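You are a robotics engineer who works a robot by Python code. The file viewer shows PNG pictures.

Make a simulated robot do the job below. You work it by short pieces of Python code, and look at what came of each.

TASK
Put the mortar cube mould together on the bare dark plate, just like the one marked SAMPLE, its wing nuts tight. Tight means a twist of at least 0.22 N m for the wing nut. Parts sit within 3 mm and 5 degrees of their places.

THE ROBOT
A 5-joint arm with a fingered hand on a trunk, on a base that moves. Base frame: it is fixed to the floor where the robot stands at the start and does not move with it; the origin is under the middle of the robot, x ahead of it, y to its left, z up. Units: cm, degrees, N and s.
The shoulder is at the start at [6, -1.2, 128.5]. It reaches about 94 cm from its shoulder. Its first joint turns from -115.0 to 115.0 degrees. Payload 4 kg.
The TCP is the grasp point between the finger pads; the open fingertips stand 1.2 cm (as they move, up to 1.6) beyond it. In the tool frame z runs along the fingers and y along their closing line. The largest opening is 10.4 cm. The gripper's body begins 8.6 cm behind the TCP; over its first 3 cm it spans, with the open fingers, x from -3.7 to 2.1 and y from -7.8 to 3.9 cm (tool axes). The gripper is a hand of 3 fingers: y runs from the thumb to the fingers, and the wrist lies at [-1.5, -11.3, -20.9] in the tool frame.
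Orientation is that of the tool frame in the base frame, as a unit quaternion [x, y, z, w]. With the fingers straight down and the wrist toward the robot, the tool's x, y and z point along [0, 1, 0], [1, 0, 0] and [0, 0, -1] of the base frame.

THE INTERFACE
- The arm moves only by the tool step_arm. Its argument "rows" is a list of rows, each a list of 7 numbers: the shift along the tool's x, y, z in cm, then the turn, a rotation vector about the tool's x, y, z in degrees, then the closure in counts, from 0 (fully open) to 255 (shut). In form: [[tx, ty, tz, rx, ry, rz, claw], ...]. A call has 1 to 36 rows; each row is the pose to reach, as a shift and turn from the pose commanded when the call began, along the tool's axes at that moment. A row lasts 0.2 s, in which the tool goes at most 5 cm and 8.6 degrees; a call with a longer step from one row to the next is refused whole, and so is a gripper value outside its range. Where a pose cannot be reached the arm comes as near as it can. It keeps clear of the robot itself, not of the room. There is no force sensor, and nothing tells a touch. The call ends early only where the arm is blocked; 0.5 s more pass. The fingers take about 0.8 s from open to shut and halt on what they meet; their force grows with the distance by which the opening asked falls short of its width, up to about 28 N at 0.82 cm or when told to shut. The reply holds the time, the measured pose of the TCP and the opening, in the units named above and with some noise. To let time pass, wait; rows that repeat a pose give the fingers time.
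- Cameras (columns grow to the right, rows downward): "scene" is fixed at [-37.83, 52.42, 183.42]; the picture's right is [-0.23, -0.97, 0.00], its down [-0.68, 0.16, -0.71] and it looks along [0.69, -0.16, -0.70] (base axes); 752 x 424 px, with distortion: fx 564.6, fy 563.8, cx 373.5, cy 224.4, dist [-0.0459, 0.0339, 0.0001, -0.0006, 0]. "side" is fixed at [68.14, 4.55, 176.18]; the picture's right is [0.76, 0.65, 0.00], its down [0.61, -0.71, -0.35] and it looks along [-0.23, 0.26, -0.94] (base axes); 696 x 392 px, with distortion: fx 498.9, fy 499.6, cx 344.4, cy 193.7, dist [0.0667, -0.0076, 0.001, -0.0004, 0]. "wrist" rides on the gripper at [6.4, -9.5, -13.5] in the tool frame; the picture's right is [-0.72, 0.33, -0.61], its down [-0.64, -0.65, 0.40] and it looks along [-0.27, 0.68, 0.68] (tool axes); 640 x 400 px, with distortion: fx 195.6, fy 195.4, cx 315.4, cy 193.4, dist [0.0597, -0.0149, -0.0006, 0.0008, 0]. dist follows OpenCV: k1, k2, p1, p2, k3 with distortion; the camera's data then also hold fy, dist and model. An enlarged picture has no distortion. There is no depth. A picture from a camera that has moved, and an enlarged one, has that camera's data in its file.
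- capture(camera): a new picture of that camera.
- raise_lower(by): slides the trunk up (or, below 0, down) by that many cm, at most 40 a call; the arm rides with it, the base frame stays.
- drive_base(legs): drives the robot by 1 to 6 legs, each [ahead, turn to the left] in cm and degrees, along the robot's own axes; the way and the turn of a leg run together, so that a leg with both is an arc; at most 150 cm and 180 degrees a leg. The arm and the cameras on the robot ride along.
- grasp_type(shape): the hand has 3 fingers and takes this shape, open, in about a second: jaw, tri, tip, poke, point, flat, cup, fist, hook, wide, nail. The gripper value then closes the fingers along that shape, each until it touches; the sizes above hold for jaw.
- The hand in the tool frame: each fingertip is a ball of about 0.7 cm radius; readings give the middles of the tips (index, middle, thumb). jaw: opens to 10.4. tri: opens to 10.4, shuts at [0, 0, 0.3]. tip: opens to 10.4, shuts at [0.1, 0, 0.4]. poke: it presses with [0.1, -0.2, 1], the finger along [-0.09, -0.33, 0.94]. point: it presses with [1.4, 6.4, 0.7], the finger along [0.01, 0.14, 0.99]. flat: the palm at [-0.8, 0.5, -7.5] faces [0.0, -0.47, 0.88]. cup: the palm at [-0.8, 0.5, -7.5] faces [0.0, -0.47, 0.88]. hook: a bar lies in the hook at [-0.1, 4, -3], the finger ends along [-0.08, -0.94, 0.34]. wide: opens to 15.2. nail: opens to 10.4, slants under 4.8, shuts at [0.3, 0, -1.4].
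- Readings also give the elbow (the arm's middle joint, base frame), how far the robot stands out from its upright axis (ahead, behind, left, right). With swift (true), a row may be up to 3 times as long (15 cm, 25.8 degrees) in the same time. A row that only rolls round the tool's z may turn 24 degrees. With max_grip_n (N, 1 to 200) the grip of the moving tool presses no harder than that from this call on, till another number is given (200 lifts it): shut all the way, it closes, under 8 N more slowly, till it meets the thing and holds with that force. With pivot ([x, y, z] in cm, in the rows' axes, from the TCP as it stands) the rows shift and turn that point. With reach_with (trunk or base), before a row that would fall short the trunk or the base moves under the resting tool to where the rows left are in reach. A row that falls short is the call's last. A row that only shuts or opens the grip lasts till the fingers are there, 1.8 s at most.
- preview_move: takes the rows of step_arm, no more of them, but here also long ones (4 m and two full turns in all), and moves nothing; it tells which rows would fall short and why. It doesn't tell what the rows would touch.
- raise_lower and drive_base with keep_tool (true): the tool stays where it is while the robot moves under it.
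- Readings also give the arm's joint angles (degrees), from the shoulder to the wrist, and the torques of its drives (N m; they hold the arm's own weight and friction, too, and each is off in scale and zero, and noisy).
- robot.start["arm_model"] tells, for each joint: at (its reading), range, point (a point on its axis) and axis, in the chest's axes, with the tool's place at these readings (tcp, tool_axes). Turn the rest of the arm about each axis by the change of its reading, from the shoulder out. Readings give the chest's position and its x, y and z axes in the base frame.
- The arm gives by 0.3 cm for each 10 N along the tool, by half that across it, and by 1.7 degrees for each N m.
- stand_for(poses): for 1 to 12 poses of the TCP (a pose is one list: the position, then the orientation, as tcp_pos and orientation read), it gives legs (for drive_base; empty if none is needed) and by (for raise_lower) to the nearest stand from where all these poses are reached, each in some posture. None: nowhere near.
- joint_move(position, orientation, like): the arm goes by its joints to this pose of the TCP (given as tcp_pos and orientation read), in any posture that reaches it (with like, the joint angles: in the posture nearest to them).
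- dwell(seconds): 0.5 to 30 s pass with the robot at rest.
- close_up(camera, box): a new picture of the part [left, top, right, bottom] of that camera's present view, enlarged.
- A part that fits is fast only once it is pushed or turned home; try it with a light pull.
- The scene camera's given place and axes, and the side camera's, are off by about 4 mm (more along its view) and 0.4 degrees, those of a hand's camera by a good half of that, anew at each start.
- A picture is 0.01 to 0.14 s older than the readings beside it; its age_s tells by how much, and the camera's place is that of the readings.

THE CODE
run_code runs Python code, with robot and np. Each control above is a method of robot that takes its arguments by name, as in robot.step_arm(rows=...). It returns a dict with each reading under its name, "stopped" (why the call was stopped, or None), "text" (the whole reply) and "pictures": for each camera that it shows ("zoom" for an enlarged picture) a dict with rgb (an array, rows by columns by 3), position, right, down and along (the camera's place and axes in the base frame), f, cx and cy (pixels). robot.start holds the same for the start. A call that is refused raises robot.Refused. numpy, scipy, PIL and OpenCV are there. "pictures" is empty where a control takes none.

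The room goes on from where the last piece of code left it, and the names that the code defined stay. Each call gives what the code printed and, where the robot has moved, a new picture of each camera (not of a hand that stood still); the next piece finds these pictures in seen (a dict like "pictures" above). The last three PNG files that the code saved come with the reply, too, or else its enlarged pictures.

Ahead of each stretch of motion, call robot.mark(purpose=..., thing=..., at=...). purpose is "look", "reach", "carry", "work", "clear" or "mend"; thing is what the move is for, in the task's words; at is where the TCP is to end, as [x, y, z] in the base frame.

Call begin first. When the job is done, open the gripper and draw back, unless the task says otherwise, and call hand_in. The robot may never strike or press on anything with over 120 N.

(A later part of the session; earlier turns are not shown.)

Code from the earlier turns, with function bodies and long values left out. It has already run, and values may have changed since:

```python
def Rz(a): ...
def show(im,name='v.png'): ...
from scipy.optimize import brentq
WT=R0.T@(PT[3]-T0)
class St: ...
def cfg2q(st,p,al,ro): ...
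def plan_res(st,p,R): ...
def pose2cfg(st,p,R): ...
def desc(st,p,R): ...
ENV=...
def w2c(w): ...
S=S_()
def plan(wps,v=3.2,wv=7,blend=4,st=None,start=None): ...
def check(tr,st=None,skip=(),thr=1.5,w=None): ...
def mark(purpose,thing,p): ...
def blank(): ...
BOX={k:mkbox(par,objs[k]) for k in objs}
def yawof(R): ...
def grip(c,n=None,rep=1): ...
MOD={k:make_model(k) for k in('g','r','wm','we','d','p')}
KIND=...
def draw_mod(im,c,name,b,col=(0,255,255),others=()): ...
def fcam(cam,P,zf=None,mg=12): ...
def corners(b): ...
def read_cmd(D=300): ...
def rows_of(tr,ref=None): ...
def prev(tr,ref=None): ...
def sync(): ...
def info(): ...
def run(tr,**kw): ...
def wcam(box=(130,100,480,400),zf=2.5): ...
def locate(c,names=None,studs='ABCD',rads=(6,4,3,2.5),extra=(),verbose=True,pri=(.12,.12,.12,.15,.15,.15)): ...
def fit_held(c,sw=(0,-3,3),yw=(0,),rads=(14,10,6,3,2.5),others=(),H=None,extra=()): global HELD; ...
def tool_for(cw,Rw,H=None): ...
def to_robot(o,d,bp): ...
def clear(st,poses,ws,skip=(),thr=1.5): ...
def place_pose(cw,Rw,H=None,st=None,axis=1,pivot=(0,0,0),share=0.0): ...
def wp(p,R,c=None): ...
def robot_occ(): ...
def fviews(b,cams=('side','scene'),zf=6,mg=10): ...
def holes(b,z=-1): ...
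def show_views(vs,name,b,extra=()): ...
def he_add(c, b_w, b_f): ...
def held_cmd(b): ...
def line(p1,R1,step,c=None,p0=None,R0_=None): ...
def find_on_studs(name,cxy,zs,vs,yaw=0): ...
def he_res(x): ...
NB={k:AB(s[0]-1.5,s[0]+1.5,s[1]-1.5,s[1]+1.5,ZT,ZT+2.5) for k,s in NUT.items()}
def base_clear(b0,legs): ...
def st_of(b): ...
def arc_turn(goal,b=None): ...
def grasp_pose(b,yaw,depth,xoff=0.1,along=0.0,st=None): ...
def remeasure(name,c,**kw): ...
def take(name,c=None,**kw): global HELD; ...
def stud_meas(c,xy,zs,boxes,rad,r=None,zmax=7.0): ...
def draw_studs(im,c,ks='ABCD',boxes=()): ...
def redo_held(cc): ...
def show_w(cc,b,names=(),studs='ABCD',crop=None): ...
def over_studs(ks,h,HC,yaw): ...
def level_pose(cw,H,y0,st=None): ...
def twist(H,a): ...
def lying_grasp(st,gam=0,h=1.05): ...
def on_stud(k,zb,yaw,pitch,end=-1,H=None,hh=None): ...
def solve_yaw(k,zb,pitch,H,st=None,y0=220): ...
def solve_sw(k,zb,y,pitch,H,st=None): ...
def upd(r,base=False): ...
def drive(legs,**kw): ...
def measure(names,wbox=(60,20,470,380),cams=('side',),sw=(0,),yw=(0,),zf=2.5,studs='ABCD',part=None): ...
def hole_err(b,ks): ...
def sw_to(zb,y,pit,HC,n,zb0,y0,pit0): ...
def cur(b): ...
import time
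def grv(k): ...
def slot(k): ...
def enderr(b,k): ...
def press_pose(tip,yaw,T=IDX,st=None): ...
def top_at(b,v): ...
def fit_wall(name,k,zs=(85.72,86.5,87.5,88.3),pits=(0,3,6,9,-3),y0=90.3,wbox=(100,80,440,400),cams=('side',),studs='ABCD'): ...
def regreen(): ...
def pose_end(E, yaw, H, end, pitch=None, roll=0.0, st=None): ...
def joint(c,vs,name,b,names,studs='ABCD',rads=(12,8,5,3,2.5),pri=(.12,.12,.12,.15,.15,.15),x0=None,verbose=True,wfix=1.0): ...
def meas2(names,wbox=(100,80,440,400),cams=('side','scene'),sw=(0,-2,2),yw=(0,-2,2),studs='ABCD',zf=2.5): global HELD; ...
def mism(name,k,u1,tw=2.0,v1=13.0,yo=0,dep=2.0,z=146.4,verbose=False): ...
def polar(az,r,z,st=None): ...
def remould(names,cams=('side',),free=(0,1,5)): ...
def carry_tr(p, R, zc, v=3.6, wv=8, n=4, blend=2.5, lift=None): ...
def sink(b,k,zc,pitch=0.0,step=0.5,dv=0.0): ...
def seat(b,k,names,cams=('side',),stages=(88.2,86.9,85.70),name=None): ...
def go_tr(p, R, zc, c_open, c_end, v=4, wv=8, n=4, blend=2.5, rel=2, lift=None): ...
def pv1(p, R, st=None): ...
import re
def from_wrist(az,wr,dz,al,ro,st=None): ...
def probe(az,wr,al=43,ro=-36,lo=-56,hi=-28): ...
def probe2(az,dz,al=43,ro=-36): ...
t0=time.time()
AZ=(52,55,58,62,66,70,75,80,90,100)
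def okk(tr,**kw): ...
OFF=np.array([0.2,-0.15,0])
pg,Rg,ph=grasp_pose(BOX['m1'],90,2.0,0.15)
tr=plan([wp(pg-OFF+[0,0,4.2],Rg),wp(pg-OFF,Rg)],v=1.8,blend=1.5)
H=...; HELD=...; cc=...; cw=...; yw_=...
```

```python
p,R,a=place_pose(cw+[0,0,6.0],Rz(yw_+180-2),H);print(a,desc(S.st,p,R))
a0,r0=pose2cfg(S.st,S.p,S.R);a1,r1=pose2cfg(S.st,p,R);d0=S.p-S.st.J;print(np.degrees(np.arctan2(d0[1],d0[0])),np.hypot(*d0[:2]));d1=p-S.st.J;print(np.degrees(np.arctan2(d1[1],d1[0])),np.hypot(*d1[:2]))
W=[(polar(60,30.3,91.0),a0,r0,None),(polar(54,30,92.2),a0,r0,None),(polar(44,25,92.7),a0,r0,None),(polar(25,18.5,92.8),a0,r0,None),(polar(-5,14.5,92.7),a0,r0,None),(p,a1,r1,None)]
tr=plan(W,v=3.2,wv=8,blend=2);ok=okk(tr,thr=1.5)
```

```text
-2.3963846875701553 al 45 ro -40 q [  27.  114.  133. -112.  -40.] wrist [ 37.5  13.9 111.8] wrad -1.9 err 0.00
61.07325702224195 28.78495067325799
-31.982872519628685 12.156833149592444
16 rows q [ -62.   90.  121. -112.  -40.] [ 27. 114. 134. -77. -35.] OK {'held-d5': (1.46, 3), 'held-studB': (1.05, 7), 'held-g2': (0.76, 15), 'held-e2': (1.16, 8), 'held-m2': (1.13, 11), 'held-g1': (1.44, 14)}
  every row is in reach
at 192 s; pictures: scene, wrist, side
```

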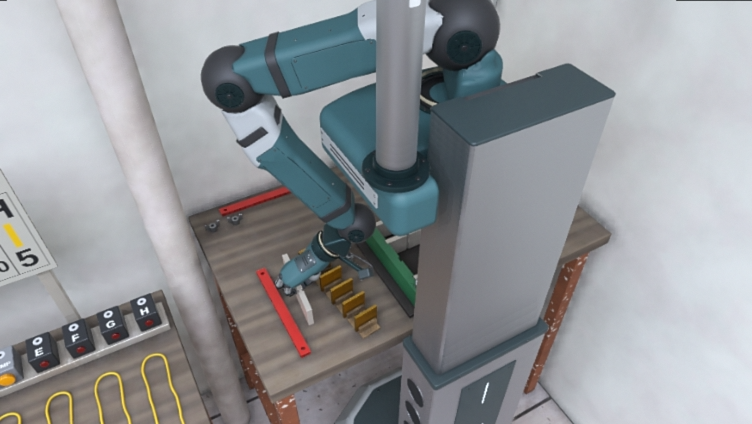

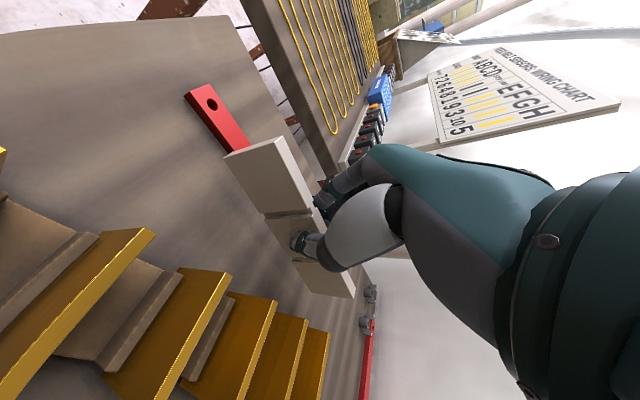

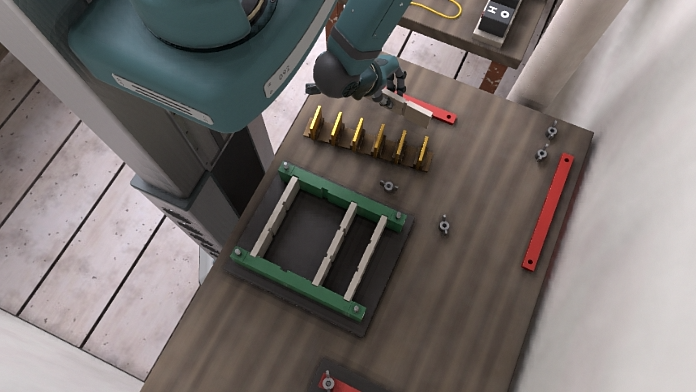

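```python
W=[(polar(60,30.3,91.2),a0,r0,None),(polar(54,29.5,92.4),a0,r0,None),(polar(45,23,93.4),a0,r0,None),(polar(27,17,93.6),a0,r0,None),(polar(-5,14,93.3),a0,r0,None),(p,a1,r1,None)]
check(plan(W,v=0.8,wv=2,blend=2),thr=1.8)
tr=plan(W,v=3.2,wv=8,blend=2)
NM=['g1','g2','e1','e2','m2']
if okk(tr,thr=1.0):
    run(tr);info()
    c=wcam((60,40,440,400),2.5);b=fit_held(c,sw=(0,-2,2),yw=(0,-3,3));cc=locate(c,names=NM,rads=(25,18,12,8,5,3,2.5),pri=(.3,.3,.2,.2,.2,.2));b=redo_held(cc)
    vs=fviews(b,cams=('side',));cc,b=joint(cc,vs,'m1',b,NM);enderr(b,1)
    show_w(cc,b,NM)
```

```text
58 rows q [ -62.   90.  120. -112.  -40.] [ 27. 114. 136. -78. -35.] OK {'held-d5': (1.5, 9), 'held-m2': (1.63, 47), 'held-g2': (0.76, 57), 'held-g1': (1.45, 57)}
16 rows q [ -62.   90.  121. -112.  -40.] [ 27. 114. 136. -78. -35.] OK {'held-g2': (0.76, 15)}
  every row is in reach
t 195.3 St(39.22,13.06,h=0.17,z=146.4) p [49.53  6.62 92.54] meas-cmd [-0.02  0.03  0.04] [-0.17  0.07 -0.09] w 0.73 q [  27.1  114.5  132.7 -112.2  -39.8] tq [-0.62 -6.28  6.34 -1.12  0.04] tips [ 0.65  0.93  0.37 -1.08  0.85  0.43  0.11 -1.18  0.19]
 fit m1 [ 0.   -0.   -0.   -0.03  0.01 -0.02] sd [0.02 0.01 0.02 0.11 0.18 0.09] n [128] med 0.13 inl 130
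  held: pos [49.3   6.51 91.69] ypr [-89.73  -2.71  -1.99] in tool [ 0.21 -0.1   0.91] slip [ 0.88 -0.07 -2.44]
 locate [ 0.08 -0.02  0.14  0.03 -0.08  0.15] {'g1': (95, 0.3), 'g2': (145, 0.2), 'e1': (137, 0.1), 'e2': (75, 0.3), 'm2': (14, 0.3), 'A': (42, 0.5), 'B': (38, 0.6), 'D': (40, 0.5)} tcp-cmd [-0.01  0.01  0.09] [-0.25  0.14  0.02]
 joint [ 0.01 -0.01 -0.02  0.09 -0.03 -0.02  0.    0.    0.    0.    0.01 -0.  ] [('part', 98, 0.3), ('part', 127, 0.1), ('g1', 96, 0.3), ('g2', 139, 0.2), ('e1', 144, 0.1), ('e2', 69, 0.3), ('m2', 13, 0.4), ('A', 41, 0.5), ('B', 39, 0.6), ('D', 39, 0.5)] inl 730
  left: du -0.10 gap 0.34 h 0.69 | right: du -0.15 gap -0.05 h 1.51 | ypr [-89.71  -2.78  -2.  ]
at 195 s; pictures: scene, wrist, side, v.png
```

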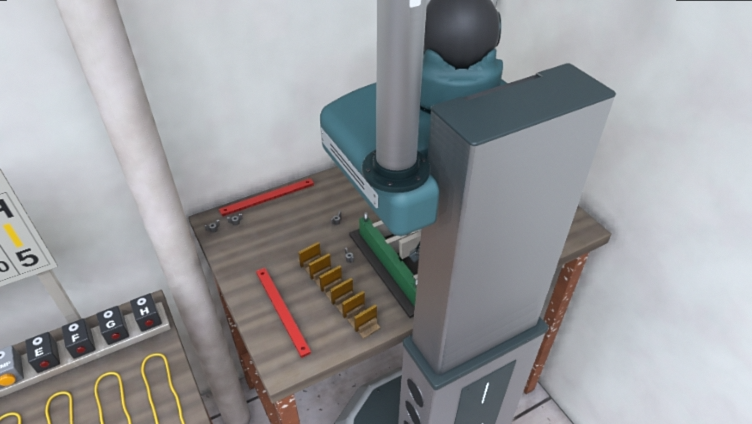

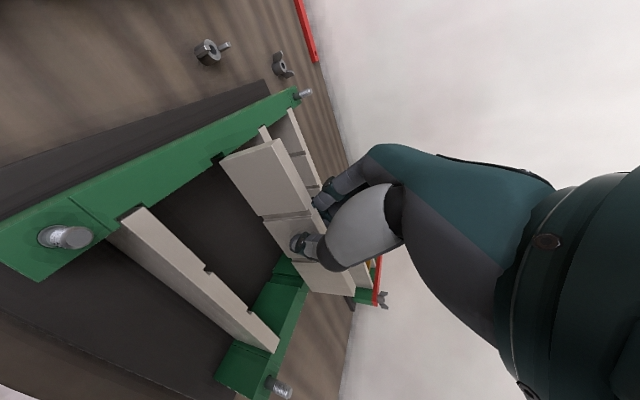

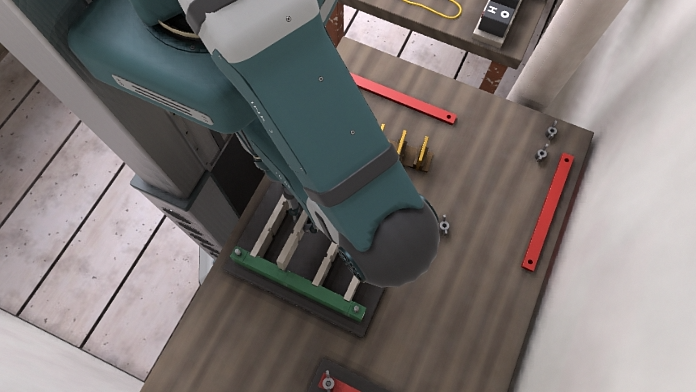

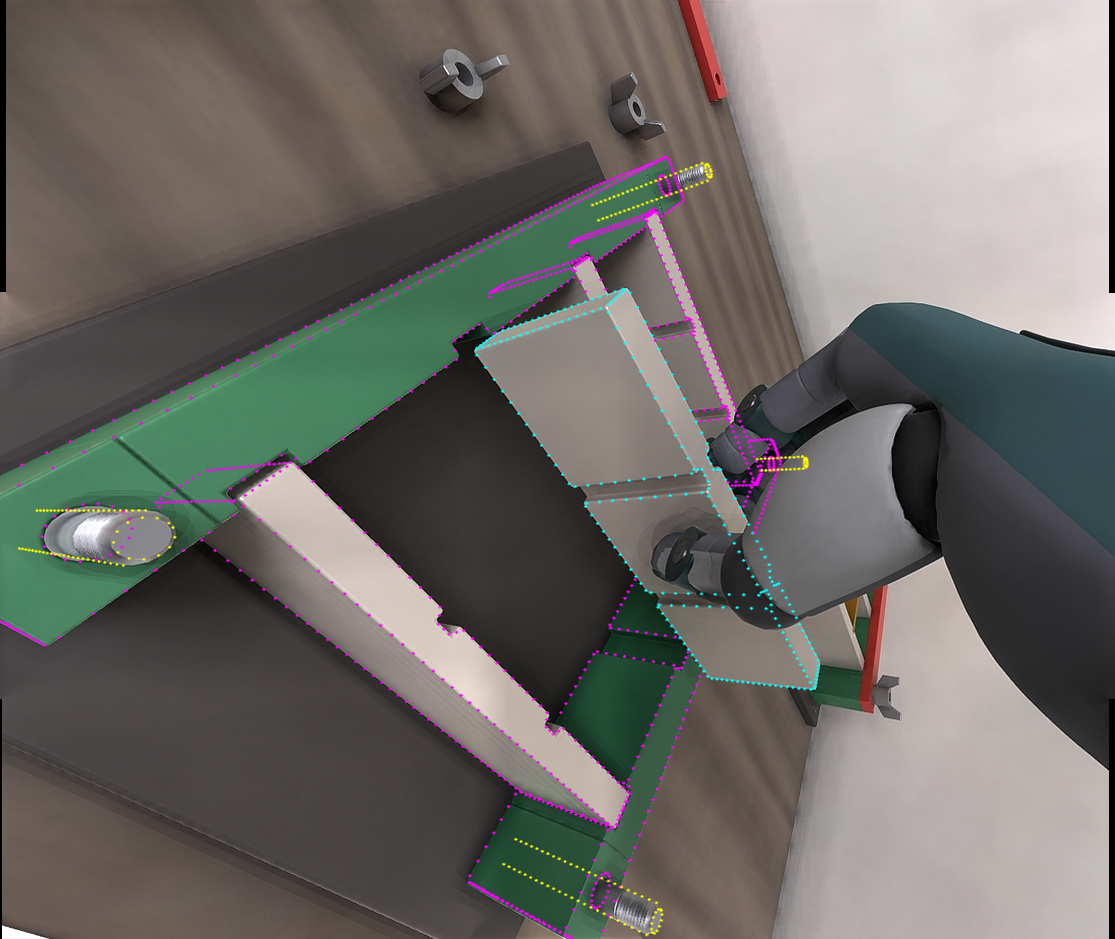

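```python
H=held_cmd(b);L,R_=grv(1)
p,R,a=pose_end([L[0],L[1]-0.16,88.17+0.25],yw_+180,H,-1);print(p-S.p,a,desc(S.st,p,R))
run(line(p,R,0.3));info()
cc,vs,b=meas2(NM,wbox=(60,80,440,400),cams=('side',));enderr(b,1);blank()
```

```text
[ 0.01  0.21 -0.37] -3.243054332923719 al 47 ro -39 q [  26.  117.  131. -115.  -39.] wrist [ 36.8  14.2 110.9] wrad -2.7 err 0.00
t 196.2 St(39.22,13.06,h=0.17,z=146.4) p [49.54  6.83 92.17] meas-cmd [-0.08 -0.   -0.02] [-0.11  0.03  0.07] w 0.73 q [  26.5  116.6  130.9 -114.6  -39.1] tq [-0.57 -6.27  6.3  -1.19  0.14] tips [ 0.65  0.93  0.37 -1.08  0.85  0.43  0.11 -1.18  0.19]
 fit m1 [ 0.   -0.   -0.    0.02 -0.02  0.01] sd [0.02 0.01 0.02 0.11 0.17 0.1 ] n [128] med 0.13 inl 129
  held: pos [49.52  6.68 91.29] ypr [-89.66  -3.11   0.13] in tool [ 0.21 -0.1   0.91] slip [-0.    0.1  -0.03]
 joint [ 0.01 -0.02 -0.02  0.08 -0.02 -0.06  0.   -0.    0.    0.01  0.01 -0.  ] [('part', 108, 0.2), ('part', 127, 0.2), ('g1', 82, 0.2), ('g2', 160, 0.2), ('e1', 130, 0.1), ('e2', 68, 0.3), ('m2', 13, 0.4), ('A', 35, 0.6), ('B', 33, 0.4), ('D', 25, 0.5)] inl 724
  wrist only [49.44  6.62 91.37] [-89.57  -3.13  -0.22] | joint [49.45  6.6  91.36] [-89.63  -3.05  -0.19]
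  left: du -0.04 gap 0.15 h 0.29 | right: du -0.06 gap 0.15 h 1.19 | ypr [-89.63  -3.05  -0.19]
at 196 s; pictures: scene, wrist, side
```

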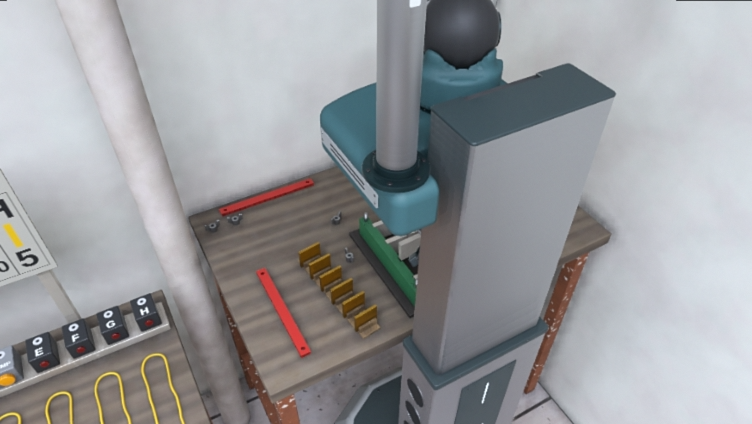

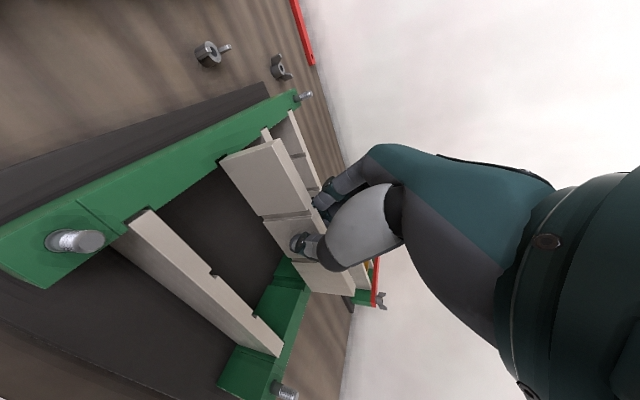

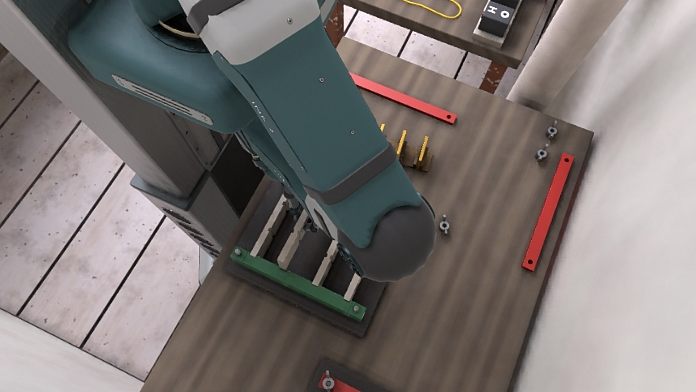

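```python
run(line(S.p+[0.03,0,-1.65],S.R,0.35));info()
cc,vs,b=meas2(NM,wbox=(60,80,440,400),cams=('side',));enderr(b,1)
hs=[(b[0]+b[1]@np.array([e*8.465,0,-2.445]))[2]-88.17 for e in(1,-1)];print(hs)
if max(hs)<-0.25:
    cc,vs,b=seat(b,1,NM)
show_w(cc,b,NM)
```

```text
t 197.6 St(39.22,13.06,h=0.17,z=146.4) p [49.57  6.83 90.52] meas-cmd [-0.01  0.05 -0.06] [-0.13  0.01 -0.11] w 0.73 q [  26.5  118.3  127.6 -113.   -39.1] tq [-0.52 -6.12  6.35 -1.19  0.1 ] tips [ 0.65  0.93  0.37 -1.08  0.85  0.43  0.11 -1.18  0.19]
 fit m1 [ 0.   -0.   -0.   -0.01  0.03 -0.01] sd [0.02 0.01 0.02 0.11 0.2  0.1 ] n [126] med 0.11 inl 118
  held: pos [49.53  6.68 89.6 ] ypr [-89.55  -2.92  -0.28] in tool [ 0.19 -0.07  0.94] slip [ 0.38  0.14 -0.25]
 joint [-0.01 -0.    0.01  0.07 -0.16  0.01  0.   -0.    0.    0.01 -0.   -0.01] [('part', 111, 0.2), ('part', 118, 0.1), ('g1', 72, 0.2), ('g2', 161, 0.2), ('e1', 119, 0.1), ('e2', 50, 0.3), ('m2', 28, 0.4), ('A', 39, 0.7), ('B', 34, 0.6), ('D', 10, 1.0)] inl 673
  wrist only [49.49  6.57 89.64] [-89.53  -3.12  -0.35] | joint [49.48  6.57 89.64] [-89.53  -3.05  -0.19]
  left: du -0.02 gap 0.17 h -1.42 | right: du -0.01 gap 0.12 h -0.52 | ypr [-89.53  -3.05  -0.19]
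[np.float64(-0.517635727584107), np.float64(-1.4192184307806883)]
  twist -5.7 [ 0.02 -0.14 -1.43]
 fit m1 [-0.02  0.01  0.01  0.05 -0.15  0.02] sd [0.03 0.02 0.03 0.15 0.3  0.13] n [103] med 0.20 inl 105
  held: pos [49.5   6.64 88.27] ypr [-89.85   1.1    1.13] in tool [ 0.16 -0.13  0.89] slip [-0.99  1.58 -4.83]
 joint [ 0.03 -0.03 -0.02 -0.36  0.29 -0.32 -0.   -0.    0.    0.   -0.    0.  ] [('part', 91, 0.3), ('part', 112, 0.2), ('g1', 60, 0.2), ('g2', 206, 0.2), ('e1', 124, 0.2), ('e2', 60, 0.3), ('m2', 50, 0.4), ('A', 32, 0.3), ('B', 37, 0.5), ('D', 10, 0.7)] inl 718
  wrist only [49.44  6.52 88.29] [-89.6    0.71   0.94] | joint [49.47  6.49 88.27] [-89.92   0.35   0.64]
  left: du 0.05 gap 0.10 h -2.29 | right: du -0.05 gap 0.17 h -2.40 | ypr [-89.92   0.35   0.64]
  twist 0.6 [ 0.03 -0.02 -1.37]
 fit m1 [-0.    0.01  0.   -0.03  0.   -0.02] sd [0.03 0.03 0.03 0.14 0.28 0.13] n [105] med 0.16 inl 104
  held: pos [49.27  6.62 86.89] ypr [-89.59   0.53   0.41] in tool [ 0.17 -0.18  0.85] slip [-0.02  0.    0.9 ]
 joint [ 0.05 -0.07 -0.05 -0.06  0.36 -0.13  0.01  0.    0.01 -0.    0.04 -0.02] [('part', 79, 0.2), ('part', 103, 0.4), ('g1', 56, 0.2), ('g2', 162, 0.2), ('e1', 132, 0.2), ('e2', 54, 0.4), ('m2', 49, 0.4), ('A', 34, 0.3), ('B', 34, 0.5), ('D', 7, 0.6)] inl 651
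  wrist only [49.46  6.52 86.93] [-89.54   0.44   0.45] | joint [49.51  6.45 86.87] [-89.68   0.38   0.09]
  left: du 0.03 gap 0.14 h -3.68 | right: du -0.00 gap 0.14 h -3.80 | ypr [-89.68   0.38   0.09]
  twist 0.8 [-0.01  0.02 -1.18]
 fit m1 [-0.    0.01  0.    0.04 -0.08  0.02] sd [0.03 0.03 0.03 0.15 0.32 0.14] n [94] med 0.08 inl 94
  held: pos [49.43  6.79 85.69] ypr [-89.6    0.41   0.92] in tool [ 0.27 -0.23  0.76] slip [-0.29  0.09  0.71]
 joint [ 0.09 -0.15 -0.09 -0.13  0.74 -0.13  0.01  0.    0.   -0.    0.02 -0.01] [('part', 76, 0.2), ('part', 98, 0.3), ('g1', 51, 0.3), ('g2', 191, 0.2), ('e1', 128, 0.3), ('e2', 56, 0.4), ('m2', 41, 0.4), ('A', 32, 0.2), ('B', 36, 0.5)] inl 654
  wrist only [49.41  6.66 85.92] [-89.62   0.35   0.85] | joint [49.5   6.52 85.83] [-89.75   0.22   0.1 ]
  left: du 0.04 gap 0.08 h -4.75 | right: du -0.02 gap 0.20 h -4.82 | ypr [-89.75   0.22   0.1 ]
t 200.6 St(39.22,13.05,h=0.17,z=146.4) p [49.61  6.7  86.54] meas-cmd [-0.03  0.12 -0.01] [ 0.08 -0.39 -0.23] w 0.74 q [  27.7  122.1  119.7 -109.3  -35.6] tq [-0.49 -6.43  5.8  -0.92  0.11] tips [ 0.66  0.85  0.26 -1.06  0.9   0.39 -0.02 -1.31  0.3 ]
at 201 s; pictures: scene, wrist, side, v.png
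```

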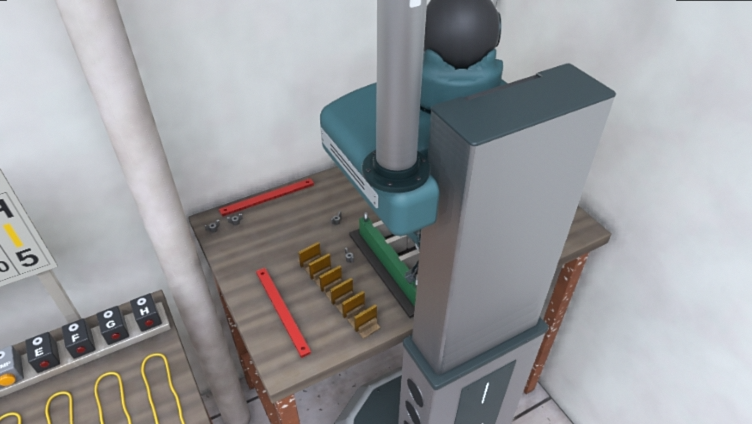

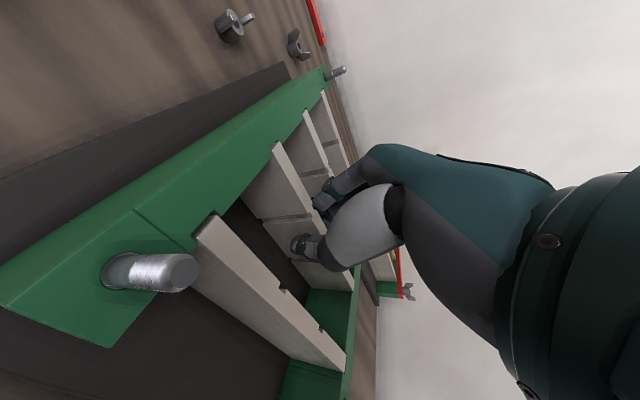

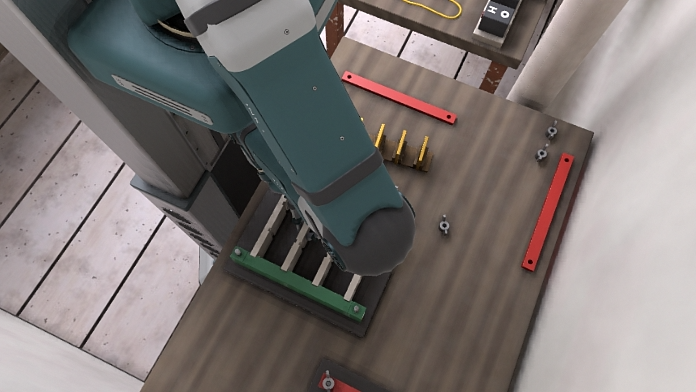

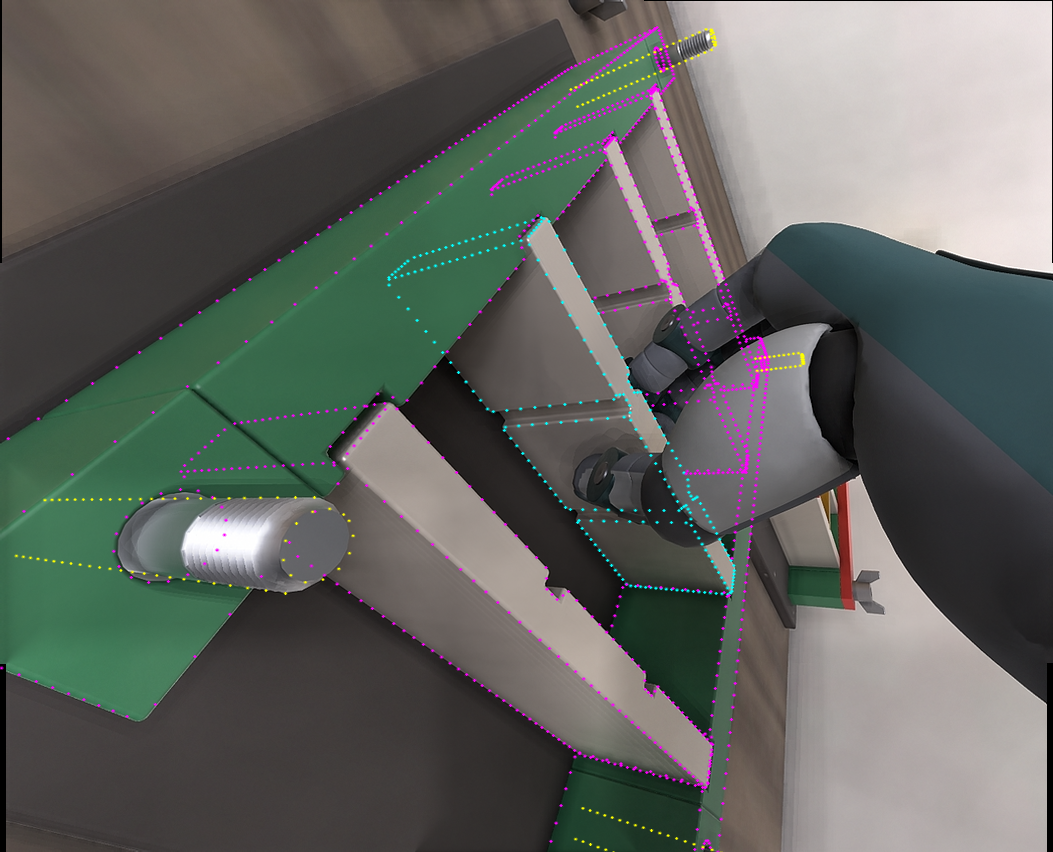

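```python
bm1=(np.array([b[0][0],b[0][1],85.72]),Rz(yawof(b[1])),b[2]);BOX['m1']=bm1;HELD=None
print(ENV['rack'],NB['n1'],MOD[KIND['d0']][1])
CU={'n':46.38,'m':52.6,'f':58.77};CV={'R':3.65,'L':9.27}
def dplan(dn,cell,typ,u1,v1=13.05,dep=1.0,z=146.4):
    st=St(u1,v1,0.17,z);B=BOX[dn];y0=yawof(B[1])
    pg,Rg,ph=grasp_pose(B,y0-90 if typ=='F' else y0,dep,0.15 if typ=='F' else 0,st=st)
    Hh=(dn,Rg.T@(B[0]-pg),Rg.T@B[1],B[2]);p,R=tool_for([CU[cell[1]],CV[cell[0]],85.72],np.eye(3),Hh)
    return plan_res(st,p,R),st,pg,Rg,ph,p,R,Hh
RES={}
for typ in'FE':
  for cell in('Rn','Rm','Rf','Ln','Lm','Lf'):
    for i in range(6):
        dn='d%d'%i;us=np.arange(30,46.1,1.0);ys=[]
        for u in us:
            try: ys.append(dplan(dn,cell,typ,u)[0])
            except Exception: ys.append(np.nan)
        for j in range(len(us)-1):
            if ys[j]*ys[j+1]<0:
                u=brentq(lambda u:dplan(dn,cell,typ,u)[0],us[j],us[j+1]);_,st,pg_,Rg_,ph,p,R,Hh=dplan(dn,cell,typ,u)
                qs=[cfg2q(st,P,*pose2cfg(st,P,Q)) for P,Q in((pg_,Rg_),(pg_+[0,0,5.5],Rg_),(p+[0,0,5.8],R))]
                if any(q is None for q in qs): continue
                w=pg_+Rg_@WT-st.J;az=-qs[0][0];wr=(Rz(-az)@w)[0]
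                RES[typ,cell,dn]=u
                print(typ,cell,dn,'u1 %.1f phi %.0f | pick az %.0f wr %.1f dz %.1f q4 %.0f | hover q3 %.0f q4 %.0f'%(u,ph,az,wr,w[2],qs[1][3],qs[2][2],qs[2][3]))
```

```text
(array([51.55, 29.5 , 83.08]), array([[ 0.99, -0.13,  0.  ],
       [ 0.13,  0.99,  0.  ],
       [ 0.  ,  0.  ,  1.  ]]), (27, 5.4, 1.8)) (array([59.75, 22.5 , 83.33]), array([[1., 0., 0.],
       [0., 1., 0.],
       [0., 0., 1.]]), (np.float64(3.0), np.float64(3.0), np.float64(2.5))) (5.44, 0.585, 4.89)
F Rn d0 u1 32.8 phi -42 | pick az 49 wr -1.9 dz -45.1 q4 -116 | hover q3 125 q4 -118
F Rn d1 u1 34.6 phi -35 | pick az 45 wr 1.6 dz -43.2 q4 -108 | hover q3 128 q4 -115
F Rn d2 u1 36.0 phi -29 | pick az 40 wr 5.2 dz -42.0 q4 -100 | hover q3 131 q4 -113
F Rn d3 u1 37.2 phi -25 | pick az 37 wr 8.8 dz -41.2 q4 -92 | hover q3 132 q4 -111
F Rn d4 u1 38.2 phi -22 | pick az 34 wr 12.5 dz -40.6 q4 -84 | hover q3 133 q4 -110
F Rn d5 u1 38.9 phi -19 | pick az 31 wr 16.3 dz -40.2 q4 -77 | hover q3 134 q4 -109
F Rm d0 u1 35.6 phi -61 | pick az 57 wr -6.4 dz -50.9 q4 -129 | hover q3 113 q4 -126
F Rm d1 u1 37.9 phi -48 | pick az 52 wr -2.8 dz -46.6 q4 -120 | hover q3 122 q4 -121
F Rm d2 u1 39.8 phi -39 | pick az 47 wr 0.8 dz -44.2 q4 -111 | hover q3 127 q4 -117
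F Rm d3 u1 41.3 phi -33 | pick az 43 wr 4.3 dz -42.7 q4 -103 | hover q3 129 q4 -114
F Rm d4 u1 42.7 phi -28 | pick az 39 wr 7.9 dz -41.7 q4 -95 | hover q3 131 q4 -112
F Rm d5 u1 43.7 phi -24 | pick az 36 wr 11.6 dz -41.0 q4 -87 | hover q3 133 q4 -111
F Rf d2 u1 42.9 phi -54 | pick az 54 wr -3.6 dz -48.5 q4 -123 | hover q3 118 q4 -123
F Rf d3 u1 44.9 phi -44 | pick az 50 wr -0.0 dz -45.4 q4 -114 | hover q3 124 q4 -119
F Ln d0 u1 35.8 phi -64 | pick az 57 wr -6.8 dz -51.6 q4 -130 | hover q3 108 q4 -136
F Ln d1 u1 37.4 phi -46 | pick az 51 wr -2.1 dz -46.0 q4 -118 | hover q3 121 q4 -129
F Ln d2 u1 38.7 phi -36 | pick az 45 wr 2.1 dz -43.4 q4 -108 | hover q3 126 q4 -125
F Ln d3 u1 39.7 phi -29 | pick az 40 wr 6.1 dz -42.0 q4 -98 | hover q3 129 q4 -122
F Ln d4 u1 40.5 phi -24 | pick az 36 wr 10.2 dz -41.1 q4 -89 | hover q3 131 q4 -121
F Ln d5 u1 41.1 phi -21 | pick az 33 wr 14.2 dz -40.5 q4 -81 | hover q3 132 q4 -119
F Lm d2 u1 42.8 phi -53 | pick az 54 wr -3.5 dz -48.3 q4 -123 | hover q3 116 q4 -133
F Lm d3 u1 44.2 phi -41 | pick az 48 wr 0.9 dz -44.7 q4 -112 | hover q3 123 q4 -127
F Lm d4 u1 45.4 phi -33 | pick az 43 wr 5.0 dz -42.7 q4 -102 | hover q3 127 q4 -124
E Rn d0 u1 32.9 phi 27 | pick az 67 wr 3.2 dz -40.2 q4 -103 | hover q3 134 q4 -105
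E Rn d1 u1 35.4 phi 31 | pick az 63 wr 3.7 dz -40.9 q4 -104 | hover q3 133 q4 -112
E Rn d2 u1 37.6 phi 37 | pick az 59 wr 4.2 dz -41.9 q4 -106 | hover q3 131 q4 -119
E Rn d3 u1 39.5 phi 43 | pick az 55 wr 4.9 dz -43.3 q4 -108 | hover q3 128 q4 -125
E Rn d4 u1 41.1 phi 52 | pick az 51 wr 5.3 dz -45.6 q4 -112 | hover q3 122 q4 -132
E Rn d5 u1 42.5 phi 63 | pick az 47 wr 6.1 dz -48.7 q4 -116 | hover q3 114 q4 -139
E Rm d0 u1 34.9 phi 21 | pick az 71 wr 3.3 dz -39.5 q4 -101 | hover q3 134 q4 -95
E Rm d1 u1 37.9 phi 25 | pick az 68 wr 3.8 dz -39.9 q4 -101 | hover q3 135 q4 -102
E Rm d2 u1 40.5 phi 29 | pick az 65 wr 4.4 dz -40.5 q4 -102 | hover q3 134 q4 -109
E Rm d3 u1 42.8 phi 34 | pick az 61 wr 5.0 dz -41.3 q4 -103 | hover q3 132 q4 -115
E Rm d4 u1 44.8 phi 40 | pick az 57 wr 5.5 dz -42.6 q4 -105 | hover q3 129 q4 -122
E Rf d0 u1 36.5 phi 18 | pick az 75 wr 3.4 dz -39.1 q4 -99 | hover q3 133 q4 -85
E Rf d1 u1 39.7 phi 20 | pick az 73 wr 3.9 dz -39.4 q4 -99 | hover q3 134 q4 -92
E Rf d2 u1 42.7 phi 23 | pick az 70 wr 4.5 dz -39.7 q4 -100 | hover q3 135 q4 -99
E Rf d3 u1 45.4 phi 27 | pick az 66 wr 5.1 dz -40.2 q4 -100 | hover q3 134 q4 -105
E Ln d0 u1 37.0 phi 16 | pick az 77 wr 3.5 dz -39.0 q4 -99 | hover q3 136 q4 -109
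E Ln d1 u1 39.7 phi 20 | pick az 73 wr 3.9 dz -39.4 q4 -99 | hover q3 135 q4 -115
E Ln d2 u1 41.9 phi 25 | pick az 68 wr 4.4 dz -40.0 q4 -100 | hover q3 133 q4 -121
E Ln d3 u1 43.7 phi 31 | pick az 62 wr 5.0 dz -40.9 q4 -102 | hover q3 130 q4 -127
E Ln d4 u1 45.1 phi 39 | pick az 57 wr 5.5 dz -42.4 q4 -105 | hover q3 126 q4 -133
E Lm d0 u1 38.7 phi 12 | pick az 81 wr 3.6 dz -38.8 q4 -98 | hover q3 137 q4 -100
E Lm d1 u1 41.9 phi 15 | pick az 78 wr 4.1 dz -38.9 q4 -97 | hover q3 137 q4 -107
E Lm d2 u1 44.8 phi 18 | pick az 75 wr 4.6 dz -39.2 q4 -98 | hover q3 136 q4 -113
E Lf d0 u1 39.9 phi 10 | pick az 85 wr 3.7 dz -38.7 q4 -97 | hover q3 136 q4 -90
E Lf d1 u1 43.5 phi 11 | pick az 82 wr 4.2 dz -38.7 q4 -96 | hover q3 137 q4 -97
at 201 s; pictures: none, as the robot has not moved
```

```python
def dcheck(dn,cell,typ,u1,tw=0,dep=1.2,along=0,z=147.6,lift=0):
    st=St(u1,13.05,0.17,z);B=BOX[dn];y0=yawof(B[1])
    pg,Rg,ph=grasp_pose(B,y0-90 if typ=='F' else y0,dep,0.15 if typ=='F' else 0,along=along,st=st)
    Hh=twist((dn,Rg.T@(B[0]-pg),Rg.T@B[1],B[2]),tw);p,R,a=place_pose([CU[cell[1]],CV[cell[0]],85.72+lift],np.eye(3),Hh,st,axis=1 if typ=='F' else 0)
    q=cfg2q(st,p+[0,0,5.6-lift],*pose2cfg(st,p,R))
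    print(typ,cell,dn,u1,'tw',tw,'phi %.0f tilt %.1f'%(ph,a),'hover q',q.round(),'| pick',clear(st,[(pg,Rg)],[2.0 if typ=='F' else 6.5],(dn,),1.0),'| place',clear(st,[(p,R)],[1.6 if typ=='F' else 6],(),1.0))
for tw in(0,3):
    dcheck('d5','Rn','F',39.22,tw);dcheck('d4','Rn','F',39.22,tw);dcheck('d5','Rm','F',44.1,tw);dcheck('d4','Rm','F',44.1,tw)
for a_ in(('d0','Lf',39.22),('d1','Ln',39.22),('d0','Ln',39.22),('d1','Lf',44.1),('d2','Lm',44.1),('d3','Rf',44.1)): dcheck(a_[0],a_[1],'E',a_[2],dep=0.8,lift=1.7)
c=fcam('side',corners((np.array([52,29.7,85]),Rz(7.4),(28,7,6))),6,5);show(c['rgb'])
```

```text
F Rn d5 39.22 tw 0 phi -20 tilt 1.1 hover q [  67.  115.  131. -108.   29.] | pick {'d4': (0.87, 0, 24)} | place {'e1': (0.12, 0, 13)}
F Rn d4 39.22 tw 0 phi -23 tilt 4.2 hover q [  67.  116.  131. -108.   29.] | pick {'d3': (0.86, 0, 24), 'd5': (0.61, 0, 14)} | place {'e1': (0.19, 0, 13)}
F Rm d5 44.1 tw 0 phi -25 tilt 1.6 hover q [  63.  116.  130. -109.   35.] | pick {'d4': (0.86, 0, 24)} | place {'m1': (-0.01, 0, 13)}
F Rm d4 44.1 tw 0 phi -30 tilt 6.8 hover q [  62.  116.  130. -109.   36.] | pick {'d3': (0.82, 0, 25), 'd5': (0.48, 0, 14)} | place {'m2': (0.95, 0, 0), 'm1': (0.04, 0, 14)}
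F Rn d5 39.22 tw 3 phi -20 tilt 2.6 hover q [  67.  115.  131. -108.   26.] | pick {'d4': (0.87, 0, 24)} | place {'e1': (0.32, 0, 13), 'm1': (0.97, 0, 0)}
F Rn d4 39.22 tw 3 phi -23 tilt 5.8 hover q [  66.  115.  131. -108.   27.] | pick {'d3': (0.86, 0, 24), 'd5': (0.61, 0, 14)} | place {'e1': (0.38, 0, 13), 'm1': (0.9, 0, 0)}
F Rm d5 44.1 tw 3 phi -25 tilt 3.2 hover q [  62.  116.  130. -109.   32.] | pick {'d4': (0.86, 0, 24)} | place {'m2': (0.95, 0, 0), 'm1': (0.18, 0, 13)}
F Rm d4 44.1 tw 3 phi -30 tilt 8.4 hover q [  62.  116.  130. -109.   33.] | pick {'d3': (0.82, 0, 25), 'd5': (0.48, 0, 14)} | place {'m2': (0.84, 0, 0), 'm1': (0.27, 0, 14)}
E Lf d0 39.22 tw 0 phi 11 tilt 1.7 hover q [ 13.  97. 133. -88. -16.] | pick {} | place {'e2': (0.03, 0, 0), 'm2': (0.2, 0, 22)}
E Ln d1 39.22 tw 0 phi 21 tilt 1.8 hover q [  24.  119.  133. -113.  -31.] | pick {} | place {'e1': (0.2, 0, 22), 'm1': (-0.07, 0, 0), 'column': (0.62, 0, 41)}
E Ln d0 39.22 tw 0 phi 11 tilt -7.4 hover q [  23.  119.  133. -113.  -29.] | pick {} | place {'e1': (0.19, 0, 22), 'm1': (-0.07, 0, 0), 'column': (0.62, 0, 41)}
E Lf d1 44.1 tw 0 phi 10 tilt -1.7 hover q [ 15. 104. 135. -98. -19.] | pick {} | place {'e2': (0.01, 0, 0), 'm2': (0.2, 0, 22)}
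E Lm d2 44.1 tw 0 phi 20 tilt 2.3 hover q [  22.  116.  134. -110.  -28.] | pick {} | place {'m2': (-0.05, 0, 0), 'm1': (0.2, 0, 22)}
E Rf d3 44.1 tw 0 phi 30 tilt 4.9 hover q [  30.  105.  132. -101.  -38.] | pick {} | place {'e2': (-0.12, 0, 0), 'm2': (0.19, 0, 22)}
at 201 s; pictures: v.png
```

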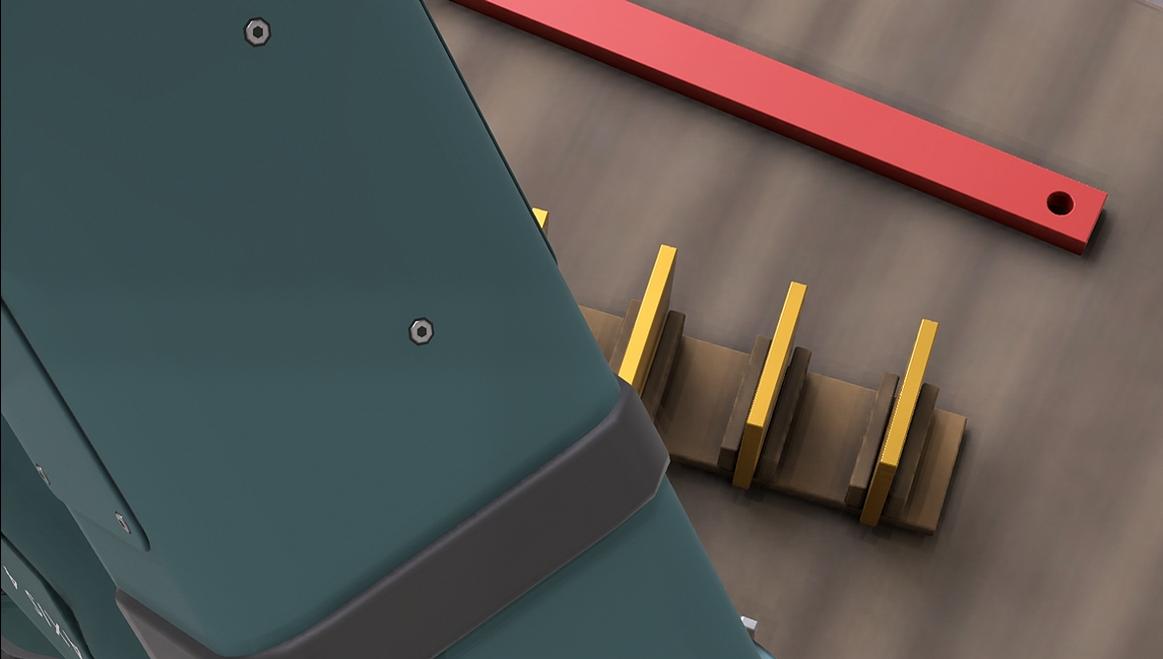

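```python
B=BOX['d5'];pg,Rg,ph=grasp_pose(B,yawof(B[1])-90,1.3,0.15,along=0.3);print(ph,desc(S.st,pg,Rg))
Hh=('d5',Rg.T@(B[0]-pg),Rg.T@B[1],B[2]);p,R,a=place_pose([CU['n'],CV['R'],85.72],np.eye(3),Hh)
tr=go_tr(pg+[0,0,3.6],Rg,92.5,w2c(2.2),w2c(2.2),lift=91.5)
ok=okk(tr,thr=1.5)
# the later carry, previewed from here
print(robot.preview_move(rows=rows_of([(S.p+[0,0,6],S.R,0),(p+[0,0,6],R,0),(p,R,0)]))['text'].split('\n')[0])
if ok:
    mark('clear','white middle wall',S.p+[0,0,6]);run(tr[:4])
    mark('reach','brass divider',pg);run(tr[4:]);info()
    c=wcam((60,60,440,400),2.5);DN=['d2','d3','d4','d5'];cc=locate(c,names=DN+['g2'],studs='B',rads=(25,18,12,8,5,3,2.5),pri=(.3,.3,.2,.2,.2,.2));im=cc['rgb'].copy()
    for k in DN+['g2']: draw_mod(im,cc,k,BOX[k],others=[BOX[j] for j in BOX if j!=k])
    show(im,'w.png');show(remould(['g1','g2','e1','e2','m2','m1']))
```

```text
-19.953695377328945 al 41 ro 31 q [-32.  99. 115. -75.  31.] wrist [ 52.9  21.5 105.8] wrad 16.1 err 0.00
14 rows q [ -32.   91.  120. -113.  -36.] [ 28. 122. 132. -77.  31.] OK {'e1': (1.39, 0, 26), 'm1': (0.33, 0, 22), 'studB': (1.46, 8, 11)}
  every row is in reach
would fall short: row 2 (row 2: joint 4 at its end (1 is at the shoulder); short by 4.0 cm and 89.0 degrees; another posture of the arm reaches the last pose; with reach_with the robot looks for a place from which the rows are in reach)
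t 205.0 St(39.21,13.06,h=0.17,z=146.4) p [63.06 31.44 90.21] meas-cmd [ 0.05  0.18 -0.14] [-0.    0.3  -0.12] w 2.22 q [-31.6  93.7 121.4 -76.2  31.2] tq [ -0.2  -10.18   2.85  -0.82   0.05] tips [ 0.66  1.81  0.34 -1.16  1.81  0.33 -0.09 -1.86  0.38]
 locate [ 0.1   0.12 -0.01 -0.39  0.06  0.04] {'d3': (50, 0.3), 'd4': (83, 0.3), 'd5': (39, 0.2), 'g2': (72, 0.4), 'B': (18, 0.5)} tcp-cmd [ 0.09  0.07 -0.06] [ 0.01 -0.    0.12]
  g1 [52.66 -2.78 85.72] [-179.92    0.      0.  ] inl 162
  g2 [52.56 15.71 85.72] [ 0.07 -0.08 -0.12] inl 124
  e1 [43.25  6.35 85.72] [90.21  0.    0.  ] inl 142
  e2 [61.84  6.49 85.72] [-89.91   0.     0.  ] inl 89
  m2 [55.68  6.47 85.72] [-89.6   0.    0. ] inl 150
  m1 [49.5   6.49 85.72] [-89.72   0.     0.  ] inl 139
at 205 s; pictures: scene, wrist, side, w.png, v.png
```

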